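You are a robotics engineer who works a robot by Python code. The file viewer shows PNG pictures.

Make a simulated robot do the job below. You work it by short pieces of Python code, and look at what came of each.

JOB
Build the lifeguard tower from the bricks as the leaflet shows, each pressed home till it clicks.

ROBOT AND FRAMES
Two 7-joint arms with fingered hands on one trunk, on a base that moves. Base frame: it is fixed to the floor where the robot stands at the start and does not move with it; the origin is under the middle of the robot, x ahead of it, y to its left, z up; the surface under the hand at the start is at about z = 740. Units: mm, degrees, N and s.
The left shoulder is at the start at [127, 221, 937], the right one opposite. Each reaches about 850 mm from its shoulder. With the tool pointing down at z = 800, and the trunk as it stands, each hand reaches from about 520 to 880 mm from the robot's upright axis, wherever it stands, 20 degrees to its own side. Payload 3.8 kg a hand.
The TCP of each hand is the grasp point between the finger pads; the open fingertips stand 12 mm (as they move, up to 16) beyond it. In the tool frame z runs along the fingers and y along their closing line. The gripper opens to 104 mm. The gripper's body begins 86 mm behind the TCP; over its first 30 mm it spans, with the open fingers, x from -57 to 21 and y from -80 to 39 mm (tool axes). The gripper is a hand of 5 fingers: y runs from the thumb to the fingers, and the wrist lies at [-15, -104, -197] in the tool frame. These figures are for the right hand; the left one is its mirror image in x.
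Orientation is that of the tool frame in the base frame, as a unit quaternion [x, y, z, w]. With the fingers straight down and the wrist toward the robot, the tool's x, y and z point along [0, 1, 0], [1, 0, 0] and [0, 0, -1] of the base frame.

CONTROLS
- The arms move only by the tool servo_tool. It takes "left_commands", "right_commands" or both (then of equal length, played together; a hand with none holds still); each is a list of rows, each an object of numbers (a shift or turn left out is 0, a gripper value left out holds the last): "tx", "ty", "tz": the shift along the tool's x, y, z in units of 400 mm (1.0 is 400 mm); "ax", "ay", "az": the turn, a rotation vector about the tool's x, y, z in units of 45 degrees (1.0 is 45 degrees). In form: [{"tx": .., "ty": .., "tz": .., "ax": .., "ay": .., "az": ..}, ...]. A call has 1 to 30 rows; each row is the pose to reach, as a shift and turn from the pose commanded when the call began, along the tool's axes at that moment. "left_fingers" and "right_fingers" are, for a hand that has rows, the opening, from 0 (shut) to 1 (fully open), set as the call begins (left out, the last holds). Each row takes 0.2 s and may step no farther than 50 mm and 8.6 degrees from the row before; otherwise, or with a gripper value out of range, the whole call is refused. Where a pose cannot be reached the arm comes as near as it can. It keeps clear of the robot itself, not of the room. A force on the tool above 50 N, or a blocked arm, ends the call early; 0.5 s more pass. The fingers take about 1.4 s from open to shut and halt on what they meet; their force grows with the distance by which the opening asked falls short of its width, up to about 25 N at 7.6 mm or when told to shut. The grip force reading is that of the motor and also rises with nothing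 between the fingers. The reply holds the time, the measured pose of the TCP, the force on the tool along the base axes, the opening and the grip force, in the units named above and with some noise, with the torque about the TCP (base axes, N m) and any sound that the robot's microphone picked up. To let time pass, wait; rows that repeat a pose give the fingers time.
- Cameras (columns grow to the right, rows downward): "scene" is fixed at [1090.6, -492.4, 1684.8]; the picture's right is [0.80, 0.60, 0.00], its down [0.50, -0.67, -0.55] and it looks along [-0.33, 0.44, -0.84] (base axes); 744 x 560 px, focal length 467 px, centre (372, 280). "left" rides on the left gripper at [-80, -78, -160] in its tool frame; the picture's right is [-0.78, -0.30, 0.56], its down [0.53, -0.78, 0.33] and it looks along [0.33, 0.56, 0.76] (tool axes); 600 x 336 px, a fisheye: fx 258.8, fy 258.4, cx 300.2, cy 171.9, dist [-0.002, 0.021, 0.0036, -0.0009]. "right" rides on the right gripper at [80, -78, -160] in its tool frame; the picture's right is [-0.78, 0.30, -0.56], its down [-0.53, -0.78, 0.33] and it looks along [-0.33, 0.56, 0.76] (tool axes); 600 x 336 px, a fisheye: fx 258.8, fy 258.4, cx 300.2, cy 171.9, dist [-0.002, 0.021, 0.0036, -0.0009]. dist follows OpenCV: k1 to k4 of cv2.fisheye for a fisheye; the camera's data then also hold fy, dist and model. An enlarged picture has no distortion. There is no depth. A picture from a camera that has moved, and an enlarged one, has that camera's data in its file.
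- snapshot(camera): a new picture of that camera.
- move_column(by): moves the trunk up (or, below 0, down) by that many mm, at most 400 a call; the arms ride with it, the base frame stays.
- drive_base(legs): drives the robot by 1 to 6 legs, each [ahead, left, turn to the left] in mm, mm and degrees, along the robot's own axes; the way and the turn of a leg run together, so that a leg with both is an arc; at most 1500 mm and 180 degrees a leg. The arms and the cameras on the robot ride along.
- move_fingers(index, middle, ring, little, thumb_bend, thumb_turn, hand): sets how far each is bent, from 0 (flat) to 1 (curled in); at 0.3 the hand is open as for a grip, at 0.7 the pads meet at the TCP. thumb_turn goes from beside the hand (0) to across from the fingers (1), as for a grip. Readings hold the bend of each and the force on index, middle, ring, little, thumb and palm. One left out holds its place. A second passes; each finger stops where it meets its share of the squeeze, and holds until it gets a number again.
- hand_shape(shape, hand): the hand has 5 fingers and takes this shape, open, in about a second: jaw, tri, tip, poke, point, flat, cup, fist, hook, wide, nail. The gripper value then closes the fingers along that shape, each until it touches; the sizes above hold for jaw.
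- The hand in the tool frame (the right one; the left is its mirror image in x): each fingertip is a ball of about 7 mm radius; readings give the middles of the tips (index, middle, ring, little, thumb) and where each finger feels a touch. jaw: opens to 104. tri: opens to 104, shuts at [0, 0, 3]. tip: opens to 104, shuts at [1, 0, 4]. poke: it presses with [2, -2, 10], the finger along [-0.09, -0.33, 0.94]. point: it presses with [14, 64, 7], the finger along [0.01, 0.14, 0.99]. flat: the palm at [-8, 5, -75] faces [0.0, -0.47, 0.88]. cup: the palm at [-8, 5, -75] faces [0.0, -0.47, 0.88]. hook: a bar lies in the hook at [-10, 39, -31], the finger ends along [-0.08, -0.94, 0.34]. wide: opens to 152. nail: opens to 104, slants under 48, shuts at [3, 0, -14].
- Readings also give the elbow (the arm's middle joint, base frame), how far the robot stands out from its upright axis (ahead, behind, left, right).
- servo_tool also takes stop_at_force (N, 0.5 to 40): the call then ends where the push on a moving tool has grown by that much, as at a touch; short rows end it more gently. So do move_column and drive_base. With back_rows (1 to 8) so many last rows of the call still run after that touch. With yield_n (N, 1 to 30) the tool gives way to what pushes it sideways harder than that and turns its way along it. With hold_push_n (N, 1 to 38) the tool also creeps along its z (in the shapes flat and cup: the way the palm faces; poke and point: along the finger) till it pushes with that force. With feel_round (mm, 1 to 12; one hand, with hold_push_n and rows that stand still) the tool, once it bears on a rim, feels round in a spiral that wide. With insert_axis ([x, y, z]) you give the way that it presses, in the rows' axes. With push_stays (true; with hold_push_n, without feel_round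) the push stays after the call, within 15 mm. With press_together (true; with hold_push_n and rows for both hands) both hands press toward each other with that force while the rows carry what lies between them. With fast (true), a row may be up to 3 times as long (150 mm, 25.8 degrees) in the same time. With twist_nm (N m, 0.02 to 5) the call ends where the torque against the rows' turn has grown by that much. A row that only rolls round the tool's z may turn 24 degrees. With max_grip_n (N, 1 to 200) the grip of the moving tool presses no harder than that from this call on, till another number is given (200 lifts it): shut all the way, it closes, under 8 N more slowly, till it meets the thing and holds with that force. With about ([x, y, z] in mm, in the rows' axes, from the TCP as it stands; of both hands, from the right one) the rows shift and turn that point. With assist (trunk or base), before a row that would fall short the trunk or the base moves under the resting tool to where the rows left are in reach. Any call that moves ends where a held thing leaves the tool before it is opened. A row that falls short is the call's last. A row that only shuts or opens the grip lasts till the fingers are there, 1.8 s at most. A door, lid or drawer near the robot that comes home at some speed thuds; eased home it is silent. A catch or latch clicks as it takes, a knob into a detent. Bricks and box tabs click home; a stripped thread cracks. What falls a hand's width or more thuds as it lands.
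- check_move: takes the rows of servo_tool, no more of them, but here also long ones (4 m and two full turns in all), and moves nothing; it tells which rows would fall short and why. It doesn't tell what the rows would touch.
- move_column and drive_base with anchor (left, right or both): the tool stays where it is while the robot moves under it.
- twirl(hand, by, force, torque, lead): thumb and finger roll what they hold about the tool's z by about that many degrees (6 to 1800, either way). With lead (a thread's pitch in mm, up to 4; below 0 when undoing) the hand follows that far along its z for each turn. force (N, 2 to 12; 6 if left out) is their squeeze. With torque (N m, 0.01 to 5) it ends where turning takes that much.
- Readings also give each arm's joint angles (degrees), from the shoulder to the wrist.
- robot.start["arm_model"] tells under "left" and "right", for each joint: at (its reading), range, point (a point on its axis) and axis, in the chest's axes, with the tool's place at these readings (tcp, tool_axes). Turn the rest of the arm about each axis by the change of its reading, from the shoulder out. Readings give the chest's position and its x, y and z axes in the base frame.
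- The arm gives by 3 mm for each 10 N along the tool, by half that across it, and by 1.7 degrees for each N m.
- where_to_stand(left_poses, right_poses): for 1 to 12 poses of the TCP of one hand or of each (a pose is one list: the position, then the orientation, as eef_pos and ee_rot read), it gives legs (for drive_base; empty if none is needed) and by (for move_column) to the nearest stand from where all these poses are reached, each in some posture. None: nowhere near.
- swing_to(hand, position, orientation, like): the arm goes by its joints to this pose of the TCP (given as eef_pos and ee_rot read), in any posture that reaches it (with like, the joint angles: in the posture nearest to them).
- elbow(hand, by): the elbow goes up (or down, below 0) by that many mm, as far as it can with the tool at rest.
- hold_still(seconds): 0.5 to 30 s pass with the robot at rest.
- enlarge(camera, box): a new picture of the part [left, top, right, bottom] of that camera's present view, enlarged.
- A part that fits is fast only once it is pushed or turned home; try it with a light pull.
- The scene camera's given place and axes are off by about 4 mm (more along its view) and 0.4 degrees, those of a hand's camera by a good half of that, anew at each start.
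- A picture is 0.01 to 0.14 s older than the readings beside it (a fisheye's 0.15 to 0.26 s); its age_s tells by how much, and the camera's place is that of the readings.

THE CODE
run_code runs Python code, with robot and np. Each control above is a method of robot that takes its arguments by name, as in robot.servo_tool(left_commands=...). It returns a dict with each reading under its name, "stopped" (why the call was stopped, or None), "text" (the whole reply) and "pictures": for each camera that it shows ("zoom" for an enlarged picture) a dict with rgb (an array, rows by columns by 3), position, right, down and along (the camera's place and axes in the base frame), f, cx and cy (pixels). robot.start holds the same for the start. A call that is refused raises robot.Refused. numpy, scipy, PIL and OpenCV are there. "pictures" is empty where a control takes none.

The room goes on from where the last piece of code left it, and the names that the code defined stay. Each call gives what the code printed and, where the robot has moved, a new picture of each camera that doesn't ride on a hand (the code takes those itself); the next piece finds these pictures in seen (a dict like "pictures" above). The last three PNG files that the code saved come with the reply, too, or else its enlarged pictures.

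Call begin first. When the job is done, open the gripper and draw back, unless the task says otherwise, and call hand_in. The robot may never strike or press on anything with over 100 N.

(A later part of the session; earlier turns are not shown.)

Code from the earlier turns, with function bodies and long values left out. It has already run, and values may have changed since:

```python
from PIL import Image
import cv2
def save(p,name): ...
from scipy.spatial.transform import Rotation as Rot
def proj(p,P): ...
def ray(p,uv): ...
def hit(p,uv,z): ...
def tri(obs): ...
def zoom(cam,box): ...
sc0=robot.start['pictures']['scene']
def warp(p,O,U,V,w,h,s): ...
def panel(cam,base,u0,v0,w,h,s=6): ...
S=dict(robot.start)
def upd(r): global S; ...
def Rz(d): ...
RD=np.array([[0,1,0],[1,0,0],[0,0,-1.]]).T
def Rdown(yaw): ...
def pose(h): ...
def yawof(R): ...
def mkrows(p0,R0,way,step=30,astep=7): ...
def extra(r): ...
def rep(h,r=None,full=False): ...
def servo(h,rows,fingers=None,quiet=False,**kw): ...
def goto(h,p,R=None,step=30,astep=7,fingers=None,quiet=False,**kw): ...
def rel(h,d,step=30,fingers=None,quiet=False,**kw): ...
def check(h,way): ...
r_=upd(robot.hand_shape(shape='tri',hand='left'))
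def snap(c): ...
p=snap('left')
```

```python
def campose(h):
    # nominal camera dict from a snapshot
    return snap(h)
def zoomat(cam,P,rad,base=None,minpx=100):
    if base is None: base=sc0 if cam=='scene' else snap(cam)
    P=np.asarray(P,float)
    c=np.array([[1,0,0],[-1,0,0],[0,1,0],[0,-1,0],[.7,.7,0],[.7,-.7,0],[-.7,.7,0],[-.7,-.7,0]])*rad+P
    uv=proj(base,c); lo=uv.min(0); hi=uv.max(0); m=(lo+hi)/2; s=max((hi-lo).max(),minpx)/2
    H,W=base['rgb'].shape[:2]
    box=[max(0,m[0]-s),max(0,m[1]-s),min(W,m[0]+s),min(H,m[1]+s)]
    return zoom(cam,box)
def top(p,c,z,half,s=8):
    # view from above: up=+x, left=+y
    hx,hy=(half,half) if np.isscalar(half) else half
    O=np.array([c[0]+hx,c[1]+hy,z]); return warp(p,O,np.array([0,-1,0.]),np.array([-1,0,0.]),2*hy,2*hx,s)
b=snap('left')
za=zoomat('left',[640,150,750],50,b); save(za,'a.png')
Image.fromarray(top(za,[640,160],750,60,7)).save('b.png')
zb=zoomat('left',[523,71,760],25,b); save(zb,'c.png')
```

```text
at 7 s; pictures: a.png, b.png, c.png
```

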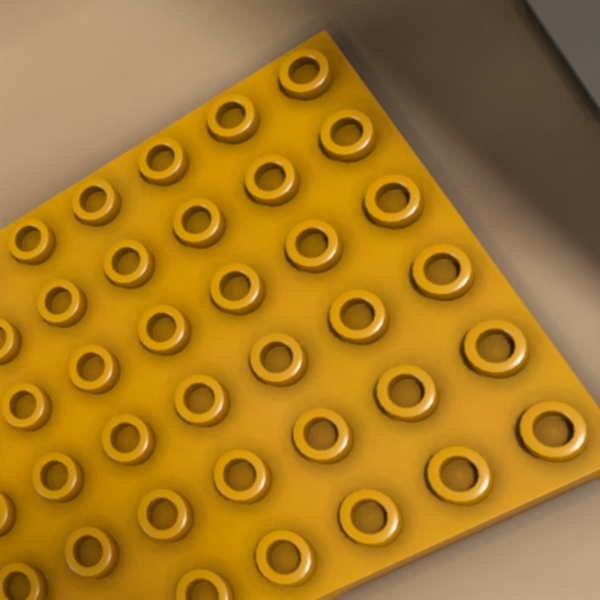

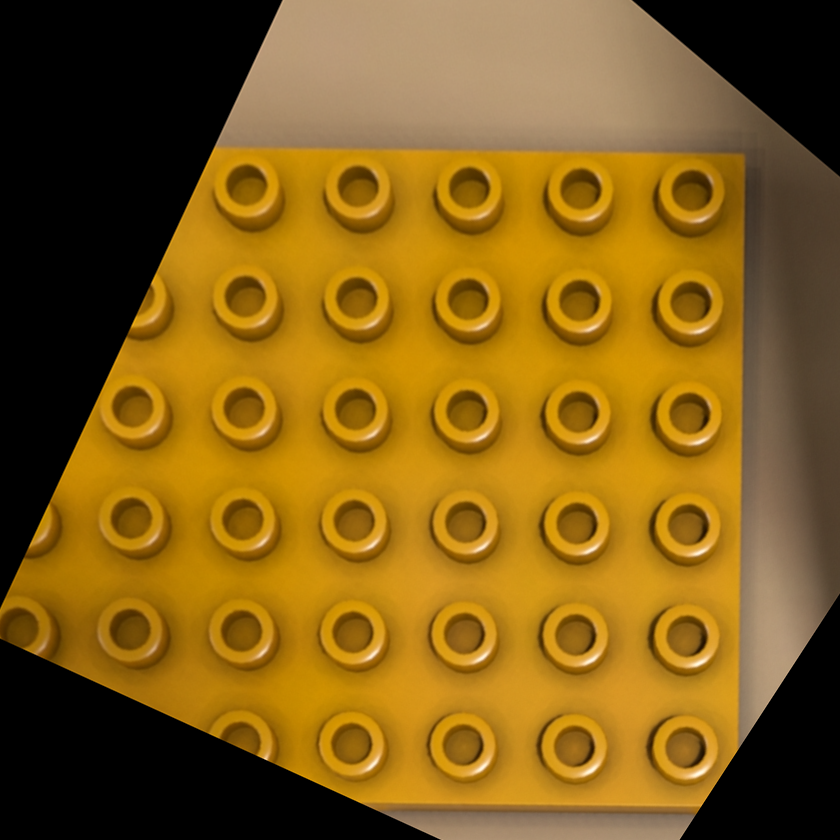

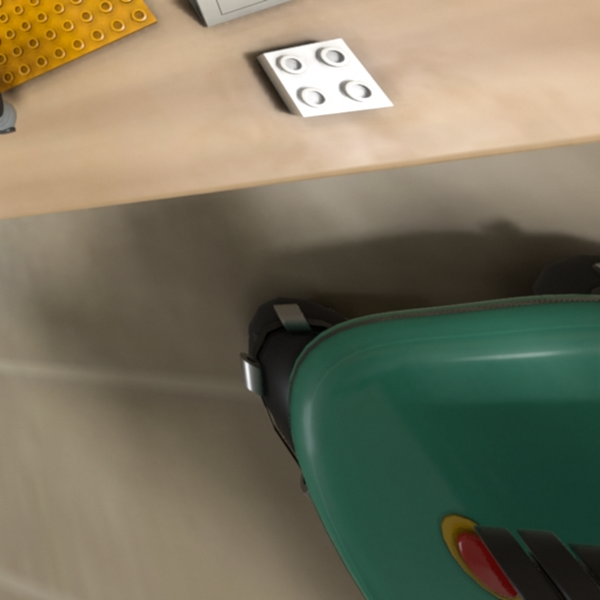

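```python
from scipy.optimize import least_squares
from scipy import ndimage as ndi
from PIL import ImageDraw
def studs(p,c,z,half,s=8,rin=2.85,rout=4.65,thr=0.45,dbg=None,nmax=80,wout=0.5):
    hx,hy=(half,half) if np.isscalar(half) else half
    im=top(p,c,z,half,s)
    valid=top(dict(p,rgb=np.full(p['rgb'].shape,255,np.uint8)),c,z,half,s)[...,0]>250
    valid=ndi.binary_erosion(valid,iterations=4)
    g=im.astype(np.float32).max(2)*0.5+im.astype(np.float32).mean(2)*0.5
    g=np.log(cv2.GaussianBlur(g,(0,0),0.15*s)+20)
    gx=cv2.Sobel(g,cv2.CV_32F,1,0)/8*s; gy=cv2.Sobel(g,cv2.CV_32F,0,1)/8*s
    m=np.hypot(gx,gy); w=valid/(m+0.08); gx=(gx*w).astype(np.float32); gy=(gy*w).astype(np.float32)
    n=int(5.6*s); yy,xx=np.mgrid[-n:n+1,-n:n+1]/s; rr=np.hypot(xx,yy)+1e-9
    k1=np.exp(-(rr-rin)**2/(2*0.15**2)); k1/=k1.sum(); k2=np.exp(-(rr-rout)**2/(2*0.15**2)); k2/=k2.sum()
    k=(k1-wout*k2)/(1+wout)
    sc=cv2.filter2D(gx,-1,(k*xx/rr).astype(np.float32))+cv2.filter2D(gy,-1,(k*yy/rr).astype(np.float32))
    sc*=ndi.binary_erosion(valid,iterations=int(3.5*s))
    mx=ndi.maximum_filter(sc,size=int(12*s)); ys,xs=np.where((sc==mx)&(sc>thr*sc.max())&(sc>0.12))
    o=np.argsort(-sc[ys,xs])[:nmax]; out=[]
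    for y,x in zip(ys[o],xs[o]):
        if y<1 or x<1 or y>=sc.shape[0]-1 or x>=sc.shape[1]-1: continue
        dx=0.5*(sc[y,x-1]-sc[y,x+1])/(sc[y,x-1]-2*sc[y,x]+sc[y,x+1]); dy=0.5*(sc[y-1,x]-sc[y+1,x])/(sc[y-1,x]-2*sc[y,x]+sc[y+1,x])
        out.append([c[0]+hx-(y+dy)/s,c[1]+hy-(x+dx)/s,z,sc[y,x]])
    out=np.array(out).reshape(-1,4)
    if dbg:
        im=im.copy()
        for o_ in out:
            cv2.circle(im,(int((c[1]+hy-o_[1])*s*16),int((c[0]+hx-o_[0])*s*16)),int(rin*s*16),(0,255,0),1,cv2.LINE_AA,4)
        Image.fromarray(im).save(dbg)
    return out
st=studs(za,[640,160],749,60,dbg='a.png'); print(len(st)); print(st[:8])
cal=[]
def grab(h,P,rad):
    b=snap(h); z=zoomat(h,P,rad,b); z['tcp'],z['Rt']=pose(h); return z
za['tcp'],za['Rt']=pose('left'); cal.append(za)
check('left',[([620,230,800],Rdown(-30)),([640,230,800],Rdown(-60)),([620,230,830],Rdown(30)),([640,260,830],Rdown(60))])
```

```text
32
[[609.34 121.9  749.     0.87]
 [593.38 122.08 749.     0.87]
 [609.53 137.84 749.     0.87]
 [657.29 121.34 749.     0.86]
 [625.51 137.66 749.     0.86]
 [625.31 121.72 749.     0.86]
 [673.29 121.15 749.     0.86]
 [641.49 137.48 749.     0.86]]
every row is in reach
left fingertips at the last pose, as now bent (base frame): [[677.0, 306.0, 828.0], [662.0, 316.0, 827.0], [615.0, 267.0, 883.0], [604.0, 271.0, 887.0], [611.0, 209.0, 829.0]]
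at 7 s; pictures: scene, a.png
```

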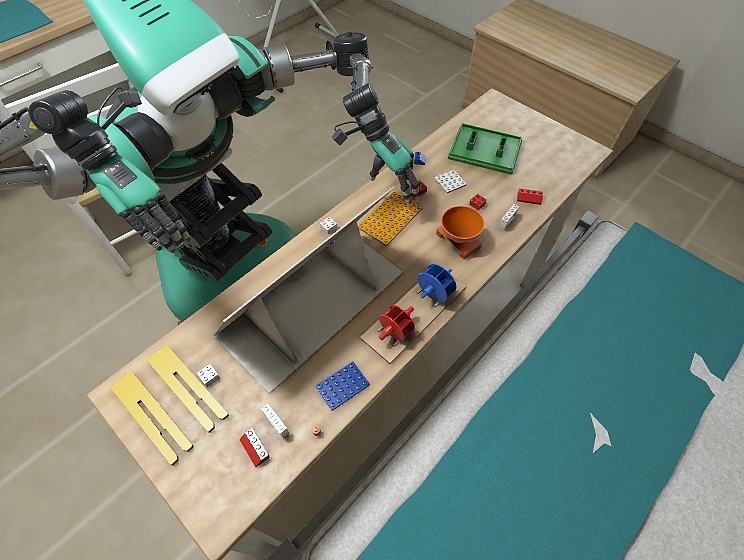

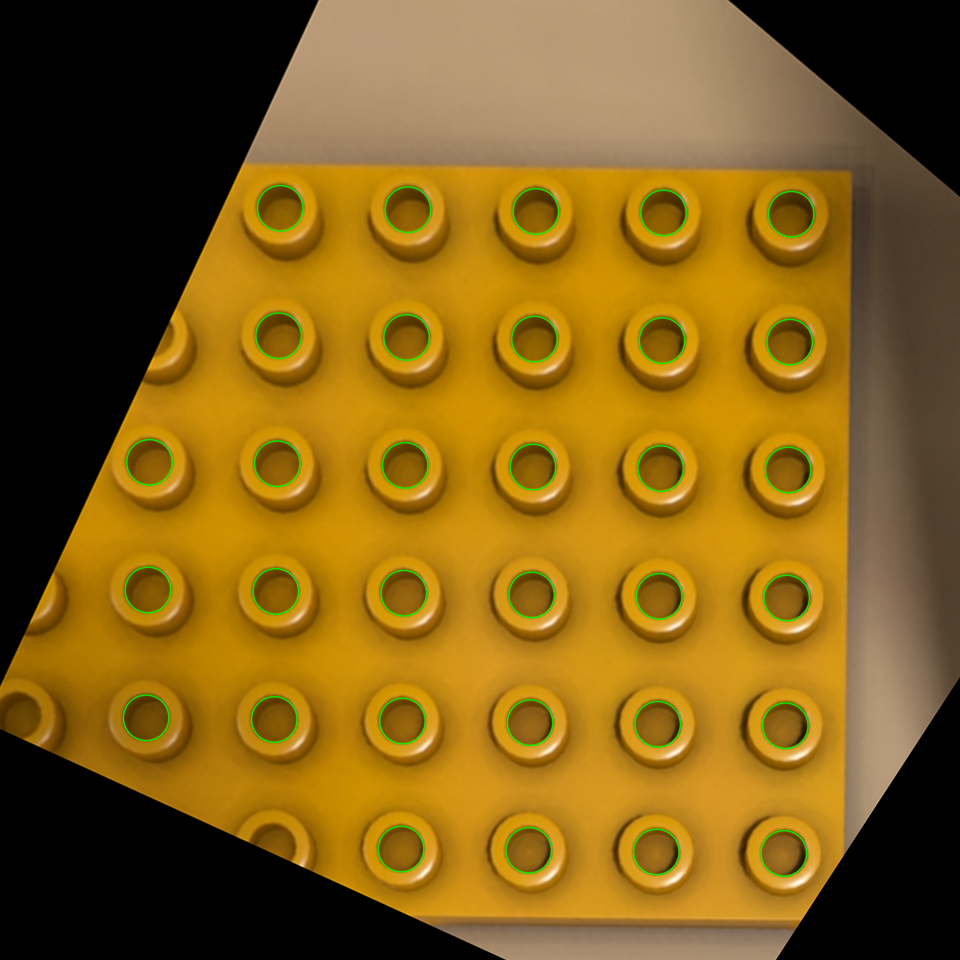

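```python
for P,yw in [([630,200,790],0),([630,215,800],-30),([630,200,810],-60),([620,250,830],25),([620,270,830],50),([600,260,880],0),([640,170,800],0)]:
    goto('left',P,Rdown(yw),quiet=True); upd(robot.hold_still(seconds=0.5)); rep('left')
    cal.append(grab('left',[635,175,749],60))
def montage(ims,cols,size=None):
    ims=[cv2.resize(i,size,interpolation=cv2.INTER_AREA) if size else i for i in ims]
    while len(ims)%cols: ims.append(np.zeros_like(ims[0]))
    return np.vstack([np.hstack(ims[i:i+cols]) for i in range(0,len(ims),cols)])
Image.fromarray(montage([c['rgb'] for c in cal],4,(300,300))).save('a.png')
```

```text
left pos [629.8 199.2 790.3] yaw 0.00 tilt [0. 0.] F [0.1, 0.1, 0.0] M [0.02, 0.04, -0.03] gap 101.9 grip 0.0 
left pos [630.6 216.2 800.5] yaw -30.00 tilt [ 0.16 -0.04] F [0.0, 0.2, -0.5] M [0.01, -0.02, -0.01] gap 101.9 grip 0.2 
left pos [630.6 198.1 810.4] yaw -59.73 tilt [-0.36  0.02] F [0.2, 0.6, 0.2] M [0.0, -0.01, 0.01] gap 101.9 grip 0.0 
left pos [620.  250.9 830.6] yaw 24.65 tilt [ 0.13 -0.22] F [0.1, -0.5, -0.7] M [0.01, -0.04, 0.0] gap 101.9 grip 0.1 
left pos [619.5 271.  828.2] yaw 50.12 tilt [0.08 0.22] F [0.0, 0.2, 0.0] M [-0.06, 0.0, -0.04] gap 101.9 grip 0.0 
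left pos [598.8 260.5 881.6] yaw 0.32 tilt [ 0.08 -0.4 ] F [0.5, 0.0, -0.3] M [0.01, 0.01, -0.02] gap 101.9 grip 0.1 
left pos [638.6 168.2 798.8] yaw -0.32 tilt [-0.16  0.16] F [0.5, 0.7, 0.1] M [0.02, 0.01, -0.01] gap 101.9 grip 0.0
at 22 s; pictures: scene, a.png
```

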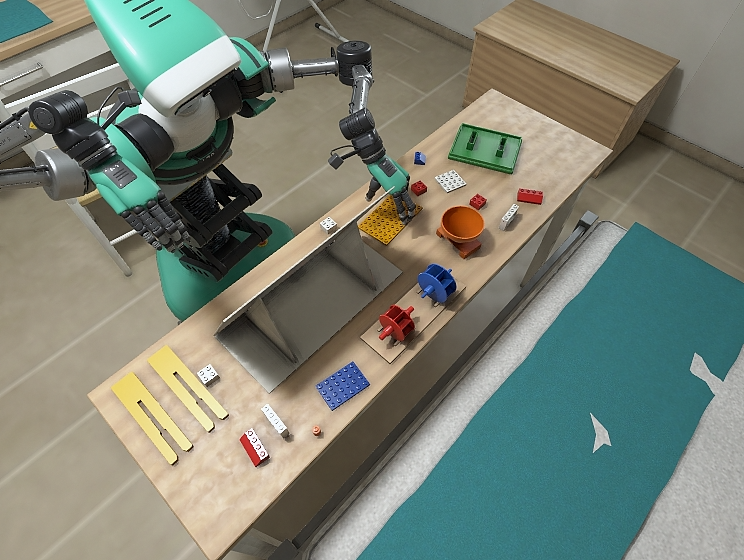

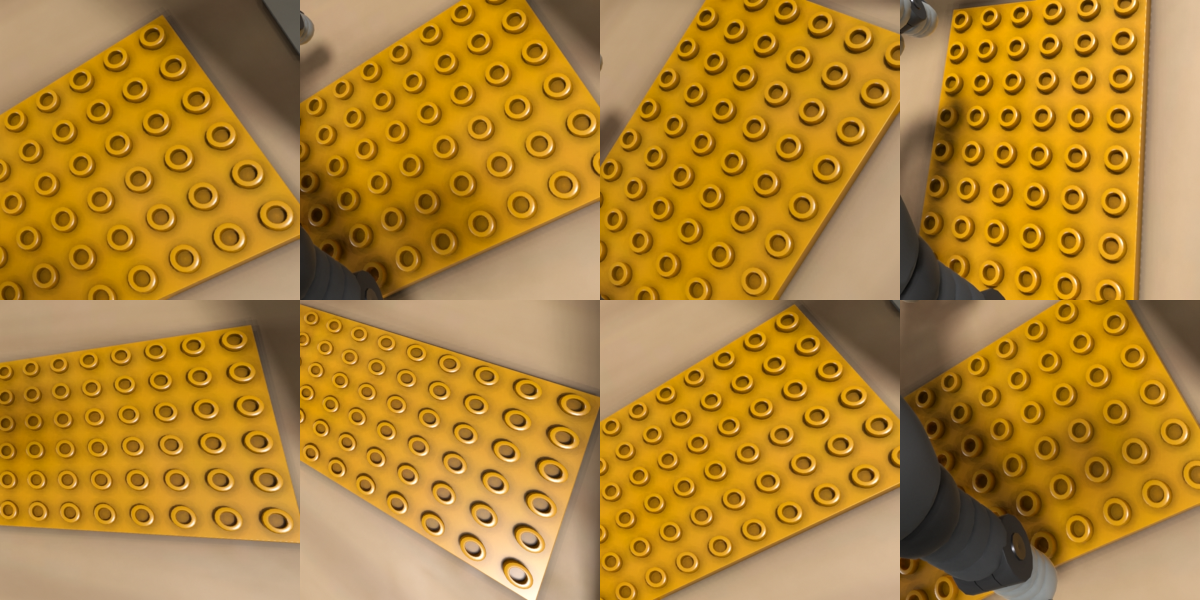

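```python
CORR={'left':np.zeros(6),'right':np.zeros(6),'scene':np.zeros(6)}
def fix(p,c):
    Rc=np.array([p['right'],p['down'],p['along']]).T
    q=dict(p); q['position']=p['position']+Rc@c[:3]
    R2=Rc@Rot.from_rotvec(np.radians(c[3:6])).as_matrix()
    q['right'],q['down'],q['along']=R2.T
    return q
def gridpts(pl,ij,pitch=16.):
    # pl: x,y,z of the centre (stud tops), yaw ; ij: (a along x, b along y) in studs from centre
    ij=np.asarray(ij,float); loc=np.c_[ij*pitch,np.zeros(len(ij))]
    return loc@Rz(pl[3]).T+np.asarray(pl[:3])
PL=np.array([634.3,193.5,748.5,-0.6])
IJ=np.array([(a-2.5,b-4.5) for a in range(6) for b in range(10)])
def match(p,pl,IJ,half,tol=4,thr=0.55,dbg=None):
    st=studs(p,pl[:2],pl[2],half,thr=thr,dbg=dbg); G=gridpts(pl,IJ)
    d=np.linalg.norm(st[:,None,:2]-G[None,:,:2],axis=2); k=d.argmin(1); ok=d.min(1)<tol
    return IJ[k[ok]],proj(p,st[ok,:3])
obs=[match(c,PL,IJ,(52,85),5) for c in cal]
print([len(o[0]) for o in obs])
def res(x,fixp=False):
    out=[]
    for c,(ij,uv) in zip(cal,obs):
        q=fix(c,x[:6]); out.append((hit(q,uv,x[8])-gridpts(x[6:10],ij,x[10]))[:,:2].ravel())
    out.append(x[:3]*0.1); out.append(x[3:6]*0.5)
    if fixp: out.append([(x[10]-16)*1000])
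    return np.concatenate(out)
for fp in (False,True):
    sol=least_squares(res,np.r_[np.zeros(6),PL,16],loss='soft_l1',f_scale=0.3,args=(fp,)); print(sol.x,np.sqrt(np.mean(sol.fun**2)))
    for c,(ij,uv) in zip(cal,obs):
        e=(hit(fix(c,sol.x[:6]),uv,sol.x[8])-gridpts(sol.x[6:10],ij,sol.x[10]))[:,:2]; print(e.mean(0),e.std(0))
```

```text
[32, 41, 44, 44, 45, 46, 47, 35]
[ 10.2    9.82  15.43   0.74   0.59  -0.34 633.4  190.93 731.1   -0.96  15.76] 0.3555598341557919
[-0.43 -0.02] [0.19 0.04]
[ 0.39 -0.25] [0.13 0.19]
[-0.69 -0.38] [0.24 0.21]
[0.5  0.11] [0.22 0.08]
[0.09 0.28] [0.07 0.22]
[ 0.01 -0.01] [0.05 0.08]
[-0.   -0.07] [0.24 0.25]
[-0.14  0.27] [0.07 0.15]
[ 12.91   9.08  14.22   0.67   0.23  -0.12 633.94 190.34 728.19  -1.03  16.  ] 0.4319637960254239
[-0.38  0.26] [0.11 0.05]
[ 0.53 -0.01] [0.07 0.12]
[-0.79 -0.59] [0.15 0.22]
[0.23 0.01] [0.19 0.07]
[0.13 0.16] [0.17 0.31]
[ 0.03 -0.17] [0.12 0.14]
[ 0.02 -0.08] [0.08 0.08]
[-0.11  1.05] [0.08 0.1 ]
at 22 s; pictures: none, as the robot has not moved
```

```python
def calib(cal,obs,PL,pitch=None,verbose=True):
    n=len(cal)
    def res(x):
        out=[]
        for i,(c,(ij,uv)) in enumerate(zip(cal,obs)):
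            q=fix(c,x[:6]+x[11+6*i:17+6*i]); e=(hit(q,uv,x[8])-gridpts(x[6:10],ij,x[10]))[:,:2].ravel()/0.15
            out.append(np.sign(e)*np.sqrt(2*(np.sqrt(1+e*e)-1)))
            out.append(x[11+6*i:14+6*i]/0.6); out.append(x[14+6*i:17+6*i]/0.15)
        out.append(x[:3]/2); out.append(x[3:6]/0.25)
        out.append([(x[10]-(pitch or 16))/(0.001 if pitch else 0.5)])
        return np.concatenate(out)
    sol=least_squares(res,np.r_[np.zeros(6),PL,16,np.zeros(6*n)])
    x=sol.x; print(x[:11],sol.cost)
    if verbose: print(x[11:].reshape(-1,6))
    return x
x=calib(cal,obs,PL); x=calib(cal,obs,PL,16.)
```

```text
[  1.37  -0.28  -0.88   0.04   0.2   -0.07 633.93 190.72 748.42  -0.75  15.97] 21.077701052939904
[[ 0.2  -0.31  0.59  0.05  0.01  0.05]
 [ 0.2   0.67 -0.19 -0.01  0.    0.03]
 [-0.7   0.1  -0.42 -0.07 -0.04  0.02]
 [ 0.13  0.04 -0.17  0.01  0.09  0.02]
 [-0.34 -0.09 -1.13 -0.01 -0.03 -0.01]
 [-0.14 -0.02  0.33  0.01 -0.03  0.03]
 [ 0.35 -0.29  0.38  0.01 -0.03 -0.07]
 [ 0.42 -0.14  0.53  0.03  0.1  -0.1 ]]
[  1.5   -0.29  -0.98   0.04   0.21  -0.07 634.02 190.68 747.94  -0.76  16.  ] 21.142159795362186
[[ 0.21 -0.31  0.57  0.05  0.02  0.05]
 [ 0.25  0.66 -0.16 -0.01  0.01  0.03]
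 [-0.69  0.13 -0.39 -0.07 -0.04  0.03]
 [ 0.13  0.07 -0.15  0.01  0.09  0.02]
 [-0.36 -0.09 -1.13 -0.01 -0.04 -0.01]
 [-0.16 -0.04  0.34  0.02 -0.03  0.03]
 [ 0.27 -0.26  0.28  0.   -0.04 -0.06]
 [ 0.49 -0.18  0.54  0.03  0.11 -0.1 ]]
at 22 s; pictures: none, as the robot has not moved
```

```python
CORR['left']=x[:6].copy(); PL=x[6:10].copy()
def hold(h,n=1,fingers=None,quiet=True,**kw):
    return servo(h,[dict(tx=0.)]*n,fingers,quiet,**kw)
goto('left',[520,150,850],Rdown(0),quiet=True)
for sh in ('tip','nail','tri'):
    upd(robot.hand_shape(shape=sh,hand='left'))
    for f in (0.75,0.6,0.45,0.3,0.15):
        hold('left',2,f); print(sh,f,S['left_finger_gap'],S['left_fingertips'],S['left_bend'])
hold('left',2,0.5)
b=snap('left')
za=fix(zoomat('left',[520,75,760],25,b),CORR['left']); 
print(studs(za,[520,75],760.8,35,dbg='a.png',nmax=4))
save(zoomat('left',pose('left')[0],25,b),'b.png')
save(zoomat('scene',pose('left')[0]+[0,0,20],25),'c.png')
```

```text
tip 0.75 75.8 [[0.1, 44.5, 3.8], [9.3, -4.0, -47.1], [25.6, -6.4, -55.1], [36.5, -7.4, -62.0], [0.5, -46.4, 2.8]] [0.4, 0.93, 0.95, 0.96, 0.41, 0.99]
tip 0.6 61.2 [[0.0, 36.9, 3.7], [9.3, -4.0, -47.1], [25.6, -6.4, -55.1], [36.9, -7.6, -62.1], [-0.9, -39.2, 3.1]] [0.46, 0.93, 0.95, 0.96, 0.47, 1.0]
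tip 0.45 45.7 [[0.3, 30.4, 3.9], [9.3, -4.0, -47.1], [25.6, -6.4, -55.1], [36.8, -8.0, -62.0], [0.2, -31.0, 2.9]] [0.51, 0.93, 0.95, 0.96, 0.54, 1.0]
tip 0.3 28.4 [[-0.4, 22.1, 3.5], [9.3, -4.0, -47.1], [24.6, -7.1, -55.8], [36.8, -8.0, -62.0], [0.1, -22.8, 3.5]] [0.58, 0.93, 0.95, 0.96, 0.59, 1.0]
tip 0.15 12.7 [[-1.0, 15.3, 4.2], [7.1, -4.3, -46.9], [24.5, -7.2, -54.5], [36.6, -8.0, -61.1], [0.6, -15.9, 2.1]] [0.62, 0.93, 0.95, 0.96, 0.65, 1.0]
nail 0.75 75.1 [[-0.5, 40.4, 4.9], [8.9, -4.1, -47.8], [25.0, -6.5, -55.5], [36.3, -7.6, -62.6], [-0.1, -39.4, 4.2]] [0.44, 0.93, 0.95, 0.96, 0.42, 1.0]
nail 0.6 61.8 [[0.4, 37.1, -2.8], [8.9, -4.1, -47.8], [25.3, -6.4, -54.9], [36.3, -7.6, -62.6], [1.3, -36.8, -3.8]] [0.5, 0.93, 0.95, 0.96, 0.38, 1.0]
nail 0.45 46.0 [[-1.4, 29.9, -14.3], [9.4, -4.1, -47.3], [25.3, -6.4, -54.9], [37.0, -7.8, -61.8], [-1.8, -31.1, -14.8]] [0.61, 0.93, 0.95, 0.96, 0.39, 1.0]
nail 0.3 31.6 [[-2.5, 21.6, -14.7], [9.4, -4.1, -47.3], [25.0, -7.1, -54.8], [35.6, -8.3, -61.8], [-2.5, -24.3, -15.6]] [0.7, 0.93, 0.95, 0.96, 0.5, 1.0]
nail 0.15 15.7 [[-3.2, 15.1, -13.4], [9.4, -4.1, -47.3], [25.1, -6.9, -54.8], [35.6, -8.3, -61.8], [-2.6, -16.6, -14.9]] [0.73, 0.93, 0.95, 0.96, 0.5, 1.0]
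tri 0.75 79.7 [[-8.3, 46.3, 4.5], [9.4, 46.6, 4.9], [24.9, -6.9, -54.4], [35.8, -9.0, -61.9], [-0.2, -47.4, 2.8]] [0.4, 0.4, 0.95, 0.96, 0.39, 0.99]
tri 0.6 64.0 [[-8.3, 37.7, 5.0], [8.4, 38.0, 4.3], [24.9, -6.9, -54.4], [36.3, -8.1, -62.1], [-0.9, -38.7, 3.0]] [0.46, 0.46, 0.95, 0.96, 0.45, 0.99]
tri 0.45 45.6 [[-8.7, 30.2, 4.0], [9.2, 30.7, 4.5], [24.9, -6.9, -54.4], [36.3, -8.1, -62.1], [0.6, -30.4, 3.4]] [0.52, 0.52, 0.95, 0.96, 0.53, 1.0]
tri 0.3 31.3 [[-8.7, 23.6, 3.8], [9.2, 23.6, 3.3], [24.9, -6.9, -54.4], [36.8, -8.7, -62.3], [0.8, -23.3, 3.2]] [0.58, 0.58, 0.95, 0.96, 0.58, 1.0]
tri 0.15 14.2 [[-8.9, 15.1, 4.4], [9.4, 15.0, 3.9], [24.6, -6.7, -56.1], [36.5, -7.9, -62.5], [-0.3, -15.6, 3.3]] [0.64, 0.64, 0.95, 0.96, 0.64, 1.0]
[[517.91  60.96 760.8    0.83]
 [520.85  76.66 760.8    0.83]
 [533.62  58.03 760.8    0.82]
 [536.55  73.74 760.8    0.82]]
at 51 s; pictures: scene, a.png, b.png, c.png
```

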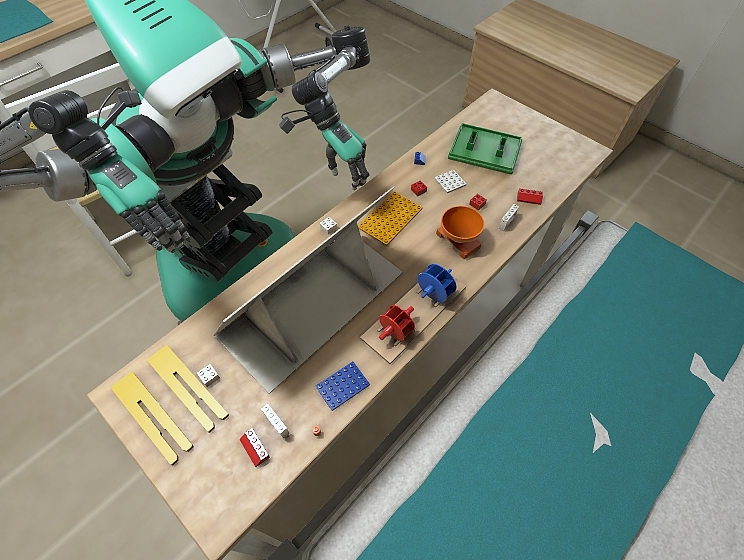

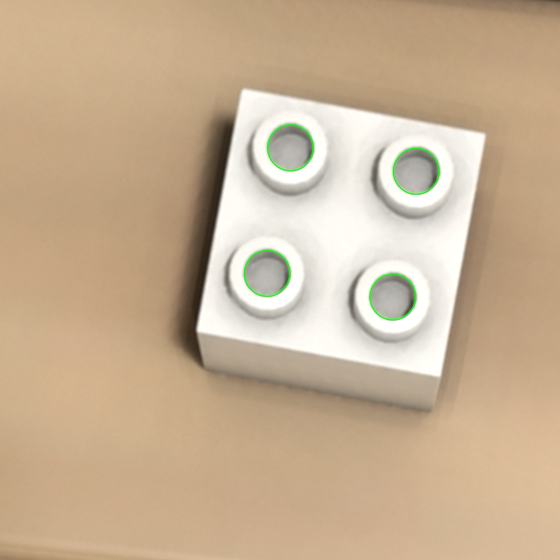

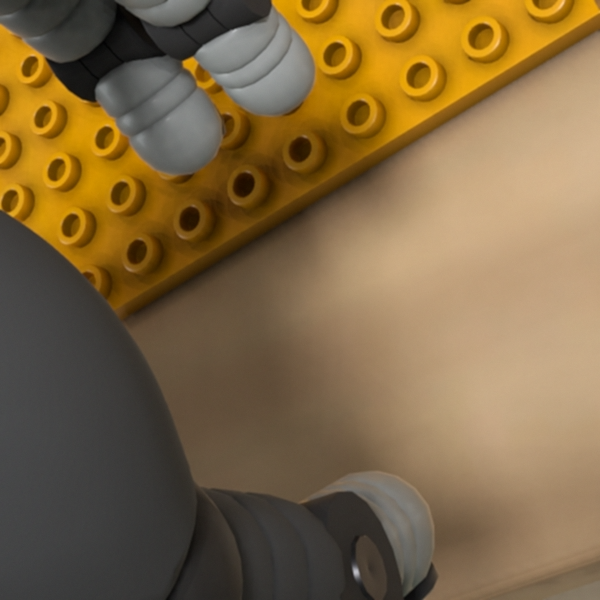

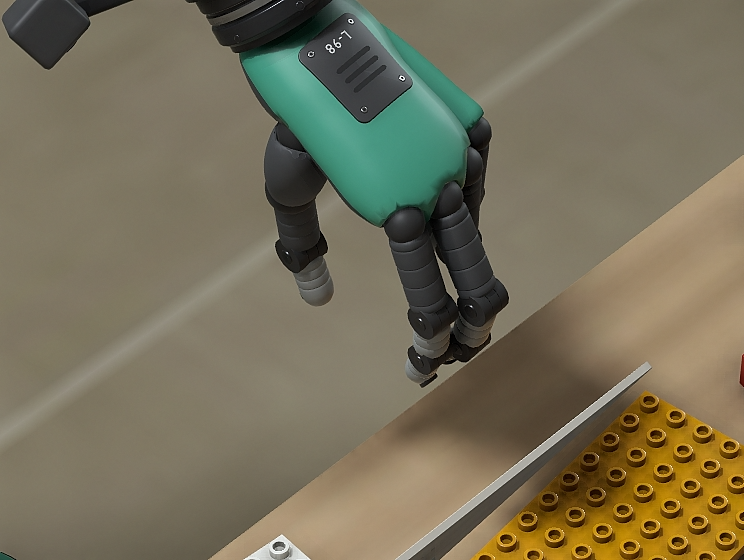

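```python
bb=fix(b,CORR['left'])
zt=fix(zoomat('left',[575,80,740],30,b),CORR['left']); Image.fromarray(top(zt,[560,80],738,50,6)).save('a.png')
goto('left',[545,200,790],Rdown(0),fingers=0.42)
goto('left',[545,200,758],Rdown(0))
r_=rel('left',[0,0,-16],step=1.5,stop_at_force=2); rep('left',r_,True)
r_=upd(robot.hold_still(seconds=0.5)); rep('left',r_,True); print(S['left_mean force'])
print(r_['text'][:900])
rel('left',[0,0,40])
```

```text
left pos [546.5 199.  793.2] yaw 0.24 tilt [ 0.24 -0.08] F [-0.3, 0.3, -0.7] M [0.01, 0.01, 0.02] gap 43.4 grip 0.0 ["left joints allow a turn about the tool's z of: [220.0, -120.0]"]
left pos [544.8 199.8 756.3] yaw 0.24 tilt [ 0.24 -0.08] F [0.1, 0.2, 0.5] M [0.0, 0.0, -0.03] gap 43.5 grip 0.1 ["left joints allow a turn about the tool's z of: [220.0, -130.0]"]
left pos [544.7 200.4 751.4] yaw 0.24 tilt [ 0.24 -0.08] F [-1.2, -0.8, 0.8] M [0.01, -0.02, -0.03] gap 43.6 grip 0.0 ["left joints allow a turn about the tool's z of: [220.0, -130.0]", "stopped in row 4 (left hand): the force on the tool changed by as much as was asked; the commanded pose now lies on the row's line, as far along as the tool got"]
left pos [544.7 200.4 751.4] yaw 0.24 tilt [ 0.24 -0.08] F [-1.2, -0.8, 0.8] M [0.01, -0.02, -0.03] gap 43.6 grip 0.0 ["left joints allow a turn about the tool's z of: [220.0, -130.0]", "stopped in row 4 (left hand): the force on the tool changed by as much as was asked; the commanded pose now lies on the row's line, as far along as the tool got"]
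  ff [0.6, 0.5, 0.0, 0.0, 0.4, 0.0] tips [[-8.9, 28.5, 3.8], [9.4, 28.8, 3.5], [25.2, -7.2, -55.8], [37.1, -8.0, -61.7], [0.4, -29.9, 2.7]] bend [0.53, 0.53, 0.95, 0.96, 0.53, 1.0] q [109.5, 70.1, -81.9, 131.0, 57.9, -76.2, 64.0] elbow [256.0, 486.4, 930.1]
left pos [544.7 200.4 751.6] yaw 0.24 tilt [-0.08  0.4 ] F [-0.9, 0.0, 0.7] M [0.03, -0.04, -0.02] gap 43.6 grip 0.0 []
  ff [0.6, 0.9, 0.0, 0.0, 0.0, 0.0] tips [[-8.9, 28.5, 3.8], [8.4, 28.6, 4.7], [25.2, -7.2, -55.8], [37.1, -8.0, -61.7], [0.4, -29.9, 2.7]] bend [0.53, 0.53, 0.95, 0.96, 0.53, 1.0] q [109.5, 70.1, -81.8, 130.8, 58.5, -76.1, 63.8] elbow [256.0, 486.4, 930.1]
[-0.08, 0.52, 1.45]
t: 54.5
left_eef_pos: [544.7, 200.4, 751.6]
left_ee_rot: [0.706, 0.709, -0.003, -0.002]
left_contact_force: [-0.9, 0.0, 0.7]
left_mean force: [-0.08, 0.52, 1.45]
left_moment: [0.03, -0.04, -0.02]
left_finger_gap: 43.6
left_grip_force: 0.0
left_shape: tri
left_bend: [0.53, 0.53, 0.95, 0.96, 0.53, 1.0]
left_finger forces: [0.6, 0.9, 0.0, 0.0, 0.0, 0.0]
left_fingertips: [[-8.9, 28.5, 3.8], [8.4, 28.6, 4.7], [25.2, -7.2, -55.8], [37.1, -8.0, -61.7], [0.4, -29.9, 2.7]]
left_touch: [[-12.7, 30.0, 12.0], [11.7, 27.4, 12.6], -, -, -]
left_joint angles: [109.5, 70.1, -81.8, 130.8, 58.5, -76.1, 63.8]
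left_elbow: [256.0, 486.4, 930.1]
right_eef_pos: [454.8, -280.6, 1032.8]
right_ee_rot: [0.706, 0.708, 0.0, 0.0]
right_contact_force: [0.0, -0.5, 0.2]
right_mean force: [-0.09, -0.02, -0.14]
right_moment: [0.03, -0.04, 0.02]
right_finger_gap: 103.6
right_grip_force: 0.0
right_shape: jaw
right_bend: [0.
left pos [543.1 202.8 792.4] yaw 0.24 tilt [-0.08  0.4 ] F [-0.1, 0.5, -0.5] M [0.0, -0.02, -0.02] gap 43.3 grip 0.1 ["left joints allow a turn about the tool's z of: [220.0, -120.0]"]
at 55 s; pictures: scene, a.png
```

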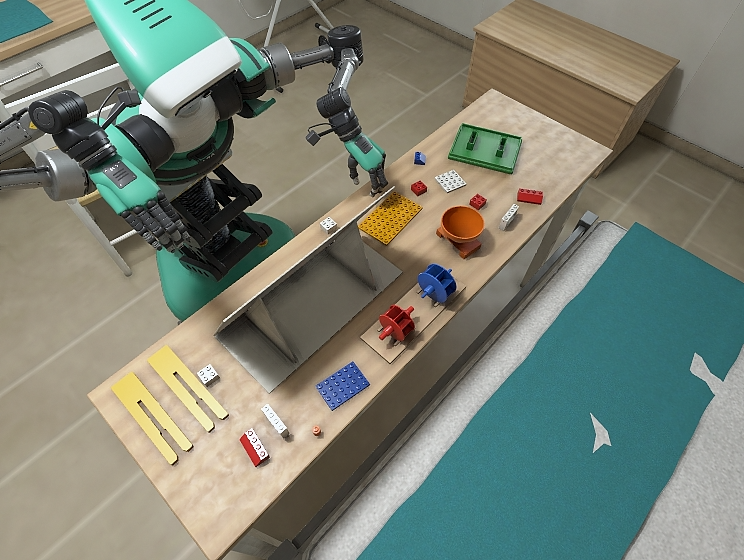

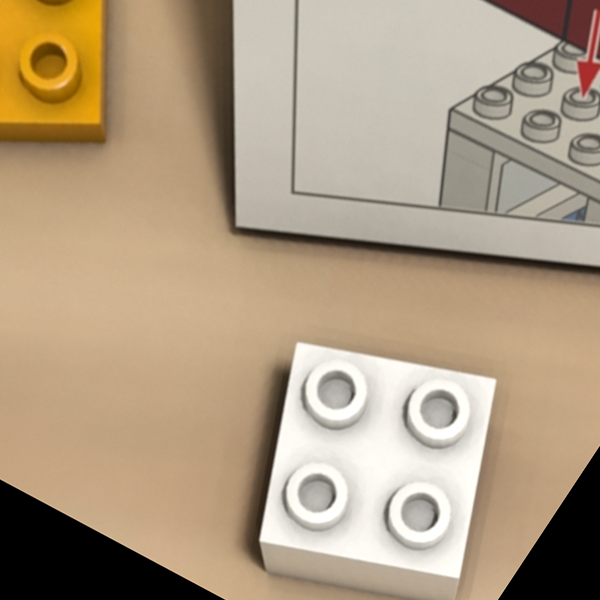

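```python
ZT=739.4
def settle(h,p,R,tol=0.35,atol=0.25,n=5,verbose=False,gain=1.0):
    p=np.asarray(p,float)
    for i in range(n):
        p0,R0=pose(h); e=p-p0; a=Rot.from_matrix(R@R0.T).as_rotvec()
        if verbose: print('   e',e,np.degrees(a))
        if np.abs(e).max()<tol and np.degrees(np.abs(a)).max()<atol: break
        rows=mkrows(p0,R0,[(p0+gain*e,Rot.from_rotvec(a*gain).as_matrix()@R0)],5,3); rows+=rows[-1:]
        r=servo(h,rows,quiet=True)
        if r['stopped']: break
    rep(h)
def fitgrid(st,IJ,pl0,tol=5):
    # planar fit incl. scale -> returns x,y,yaw,scale,res
    G=gridpts(pl0,IJ); d=np.linalg.norm(st[:,None,:2]-G[None,:,:2],axis=2); k=d.argmin(1); ok=d.min(1)<tol
    a=(IJ[k[ok]]*16)@[1,1j]; b=st[ok,:2]@[1,1j]
    s=np.vdot(a-a.mean(),b-b.mean())/np.vdot(a-a.mean(),a-a.mean()); c=b.mean()-s/abs(s)*a.mean()
    return np.array([c.real,c.imag,pl0[2],np.degrees(np.angle(s))]),abs(s),np.abs(b-b.mean()-s*(a-a.mean())).max(),ok.sum()
def IJof(na,nb): return np.array([(a-(na-1)/2,b-(nb-1)/2) for a in range(na) for b in range(nb)])
def look(h,P,rad,b=None):
    z=fix(zoomat(h,P,rad,b),CORR[h])
    if h!='scene': z['tcp'],z['Rt']=pose(h)
    return z
goto('left',[520,70,830],Rdown(-10.6))
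goto('left',[526,67.5,790],Rdown(-10.6),step=15)
settle('left',[527.2,67.3,785],Rdown(-10.6),verbose=True)
za=look('left',[527,67,761],30); save(za,'a.png')
st=studs(za,[527,67],760.8,35,nmax=4); print(st, fitgrid(st,IJof(2,2),[527.2,67.3,760.8,-10.6]))
save(zoomat('scene',[540,70,790],25),'b.png')
```

```text
left pos [520.7  67.8 828.6] yaw -10.71 tilt [ 0.04 -0.41] F [0.6, -0.6, 0.3] M [-0.01, -0.01, 0.01] gap 43.3 grip 0.1 ["left joints allow a turn about the tool's z of: [220.0, -140.0]"]
left pos [524.5  67.  790.3] yaw -10.71 tilt [-0.23  0.1 ] F [-0.8, -0.5, -0.5] M [0.0, 0.03, -0.01] gap 43.3 grip 0.0 ["left joints allow a turn about the tool's z of: [220.0, -140.0]"]
   e [ 2.7  0.3 -5.3] [ 0.23 -0.1   0.11]
   e [-1.5 -0.7 -0.3] [-0.34 -0.13  0.11]
   e [0.6 0.1 0.8] [0.19 0.31 0.11]
   e [-0.3 -0.9 -1.2] [-0.18 -0.15 -0.46]
   e [-0.3  1.8 -0.3] [0.25 0.06 0.02]
left pos [527.8  68.2 784.2] yaw -10.71 tilt [0.19 0.31] F [0.1, 0.3, 0.2] M [0.02, 0.03, 0.01] gap 43.3 grip 0.1 
[[517.34  62.47 760.8    0.81]
 [536.03  75.37 760.8    0.8 ]
 [520.31  78.33 760.8    0.8 ]
 [533.05  59.52 760.8    0.79]] (array([526.68,  68.93, 760.8 , -10.63]), np.float64(1.0036638002515512), np.float64(0.05243376117299744), np.int64(4))
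at 61 s; pictures: scene, a.png, b.png
```

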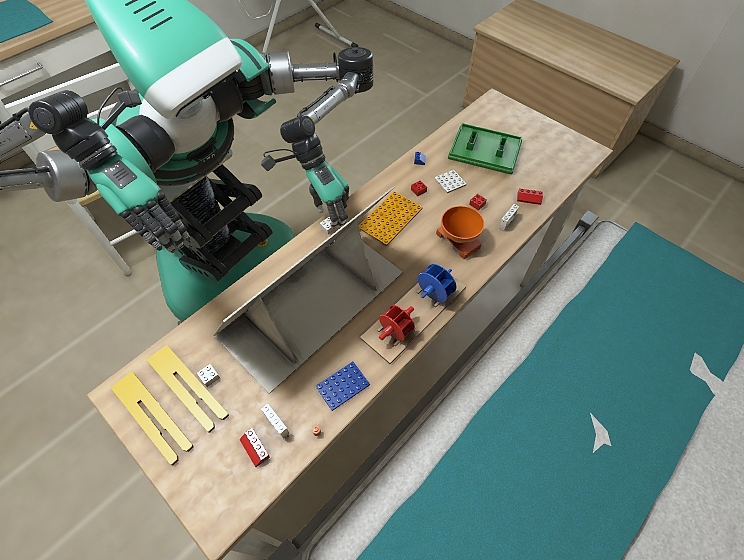

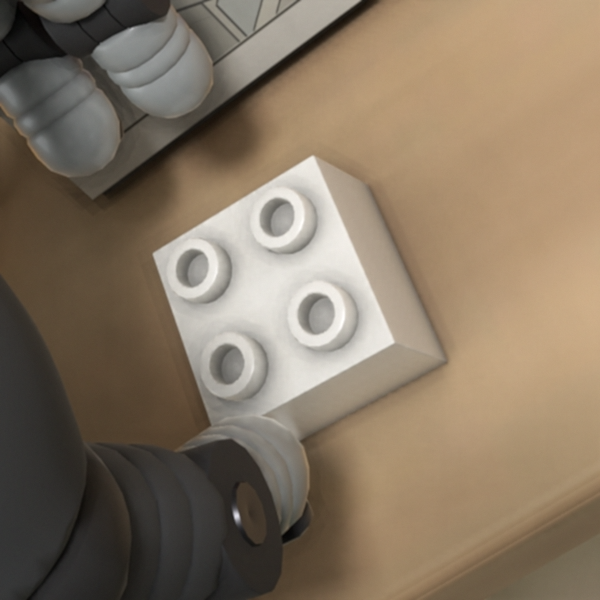

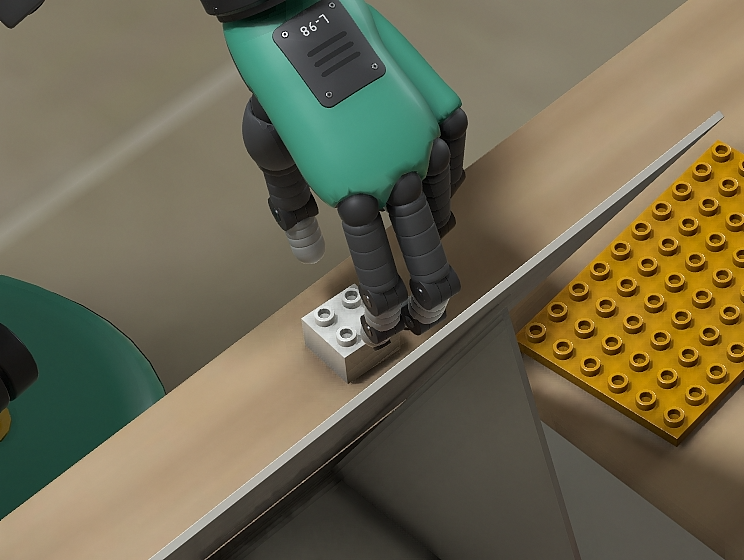

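```python
z0=look('left',[527,67,761],30); b0=snap('left')
box=None
def vis():
    z=look('left',[527,67,761],30,b0)
    # use the frozen camera pose of the first picture
    q=dict(z); 
    for k in ('position','right','down','along'): q[k]=z0[k]
    st=studs(q,[527,67],760.8,35,nmax=4); f=fitgrid(st,IJof(2,2),[527.2,67.3,760.8,-10.6])
    st=studs(z,[527,67],760.8,35,nmax=4); g=fitgrid(st,IJof(2,2),[527.2,67.3,760.8,-10.6])
    return f[0][[0,1,3]],g[0][[0,1,3]]
print(pose('left')[0],vis())
for d in ([0,0,0],[0,0,0],[-.5,0,0],[-.5,0,0],[-.5,0,0],[.5,0,0],[.5,0,0],[.5,0,0],[0,.5,0],[0,.5,0],[0,.5,0],[0,-.5,0],[0,-.5,0],[0,-.5,0]):
    rel('left',d,quiet=True); upd(robot.hold_still(seconds=0.5)); print(d,pose('left')[0],S['left_ee_rot'],*vis(),S['left_joint angles'])
```

```text
[527.8  68.2 784.2] (array([526.69,  68.93, -10.6 ]), array([526.69,  68.93, -10.6 ]))
[0, 0, 0] [527.8  68.1 784.4] [0.77, 0.638, -0.001, -0.003] [526.96  66.97 -10.43] [527.07  66.87 -10.46] [114.2, 47.8, -80.2, 128.0, 61.1, -84.5, 69.1]
[0, 0, 0] [527.8  68.1 784.3] [0.77, 0.638, -0.001, -0.003] [527.01  67.03 -10.43] [527.07  66.88 -10.47] [114.2, 47.8, -80.2, 128.0, 61.1, -84.5, 69.1]
[-0.5, 0, 0] [527.4  68.2 784.2] [0.77, 0.638, -0.001, -0.003] [527.81  67.8  -10.41] [526.56  66.27 -10.45] [114.1, 47.7, -80.2, 128.1, 61.0, -84.6, 69.3]
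[-0.5, 0, 0] [525.6  68.1 782.6] [0.77, 0.638, -0.001, -0.003] [529.18  67.83 -10.46] [526.96  64.61 -10.46] [114.1, 47.8, -80.2, 128.3, 60.9, -84.6, 69.4]
[-0.5, 0, 0] [524.3  68.6 784.7] [0.77, 0.638, -0.001, -0.003] [529.97  67.4  -10.46] [524.36  65.85 -10.56] [114.1, 47.9, -80.1, 128.6, 61.0, -84.7, 69.5]
[0.5, 0, 0] [525.1  68.5 784.9] [0.77, 0.638, -0.001, -0.003] [528.75  67.56 -10.44] [527.53  66.03 -10.51] [114.0, 47.8, -80.1, 128.3, 61.0, -84.6, 69.3]
[0.5, 0, 0] [525.1  68.6 784.9] [0.77, 0.638, -0.001, -0.003] [528.7   67.5  -10.46] [527.57  65.97 -10.54] [114.0, 47.8, -80.1, 128.3, 61.0, -84.6, 69.3]
[0.5, 0, 0] [525.1  68.5 784.9] [0.77, 0.638, -0.001, -0.003] [528.71  67.54 -10.48] [527.6   66.01 -10.52] [114.0, 47.8, -80.1, 128.3, 61.0, -84.6, 69.3]
[0, 0.5, 0] [525.1  68.5 784.9] [0.77, 0.638, -0.001, -0.003] [528.71  67.53 -10.48] [527.6   66.   -10.53] [114.0, 47.8, -80.1, 128.3, 61.0, -84.6, 69.3]
[0, 0.5, 0] [527.1  69.2 782.6] [0.77, 0.638, -0.001, -0.003] [527.86  67.1  -10.44] [526.51  67.46 -10.55] [114.0, 47.9, -80.2, 128.1, 60.9, -84.5, 69.1]
[0, 0.5, 0] [526.5  70.5 783.4] [0.77, 0.638, -0.001, -0.003] [527.87  66.04 -10.45] [526.82  67.11 -10.56] [114.0, 48.1, -80.1, 128.3, 61.0, -84.5, 69.1]
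[0, -0.5, 0] [526.4  70.5 783.3] [0.77, 0.638, -0.001, -0.003] [527.92  66.15 -10.44] [526.87  67.08 -10.53] [114.0, 48.0, -80.1, 128.3, 61.0, -84.5, 69.1]
[0, -0.5, 0] [526.   68.8 783.7] [0.77, 0.638, -0.001, -0.003] [528.12  66.82 -10.44] [526.47  66.24 -10.52] [114.0, 47.9, -80.1, 128.2, 61.0, -84.6, 69.2]
[0, -0.5, 0] [526.   68.8 783.7] [0.77, 0.638, -0.001, -0.003] [528.11  66.79 -10.44] [526.57  66.31 -10.5 ] [114.0, 47.9, -80.1, 128.2, 61.0, -84.6, 69.2]
at 73 s; pictures: scene, 160_zoom.png, 163_zoom.png, 166_zoom.png
```

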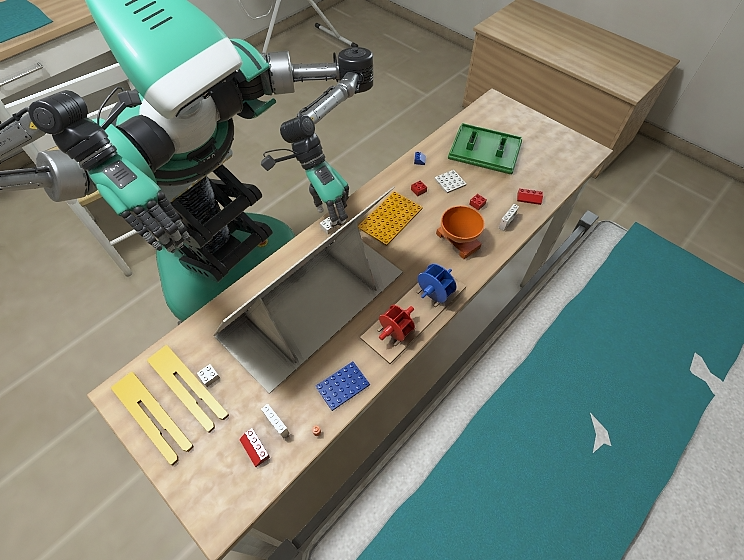

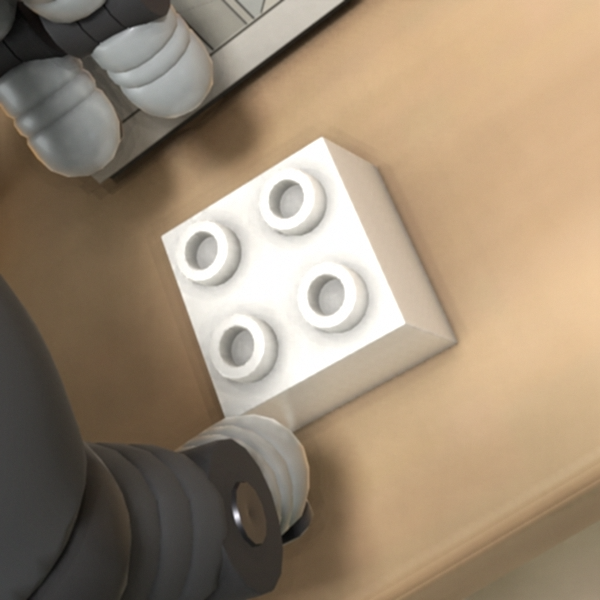

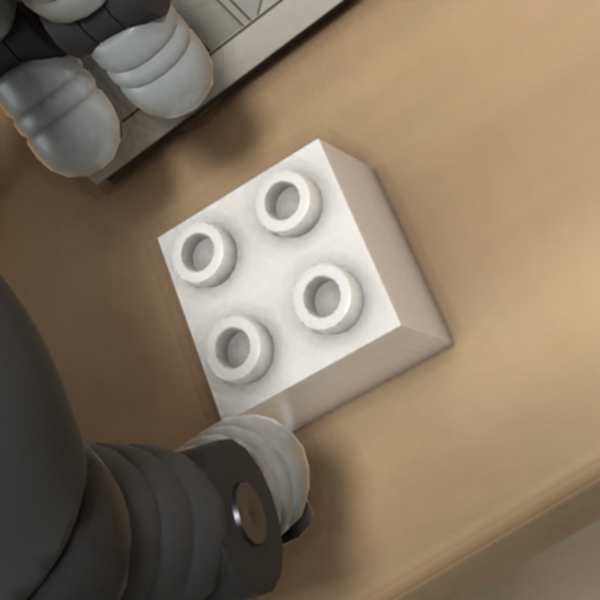

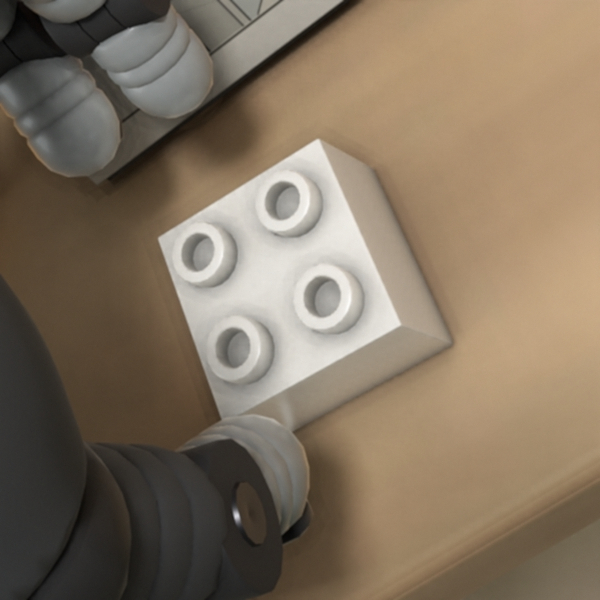

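```python
rel('left',[0.3,-2.2,-8],step=8,quiet=True)
r_=rel('left',[0,0,-18],step=3,stop_at_force=3); rep('left',r_,True)
upd(robot.hold_still(seconds=0.5))
za=look('left',[527,67,761],30); save(za,'a.png')
st=studs(za,[527,67],761.8,35,nmax=4); print(st, fitgrid(st,IJof(2,2),[527.2,67.3,761.8,-10.6])); rep('left')
```

```text
left pos [527.3  65.8 759.2] yaw -10.71 tilt [0.26 0.22] F [-0.2, -0.1, 0.5] M [0.03, -0.06, 0.0] gap 43.3 grip 0.1 ["left joints allow a turn about the tool's z of: [220.0, -110.0]"]
left pos [527.3  65.8 759.2] yaw -10.71 tilt [0.26 0.22] F [-0.2, -0.1, 0.5] M [0.03, -0.06, 0.0] gap 43.3 grip 0.1 ["left joints allow a turn about the tool's z of: [220.0, -110.0]"]
  ff [0.0, 0.8, 0.1, 0.0, 0.0, 0.1] tips [[-8.9, 28.5, 3.8], [8.0, 28.8, 4.1], [25.2, -7.2, -55.8], [37.1, -8.0, -61.7], [0.4, -29.9, 2.7]] bend [0.53, 0.53, 0.95, 0.96, 0.53, 1.0] q [110.9, 47.6, -82.9, 128.2, 56.3, -82.3, 70.6] elbow [344.9, 415.7, 926.6]
[[517.26  60.32 761.8    0.79]
 [532.86  57.41 761.8    0.77]
 [535.75  73.03 761.8    0.76]
 [520.2   75.83 761.8    0.6 ]] (array([526.52,  66.64, 761.8 , -10.49]), np.float64(0.9897602258109305), np.float64(0.05183474901856066), np.int64(4))
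left pos [527.3  65.7 759.1] yaw -10.71 tilt [0.26 0.22] F [-0.2, -0.1, 0.5] M [0.0, -0.02, -0.01] gap 43.4 grip 0.0
at 76 s; pictures: scene, a.png
```

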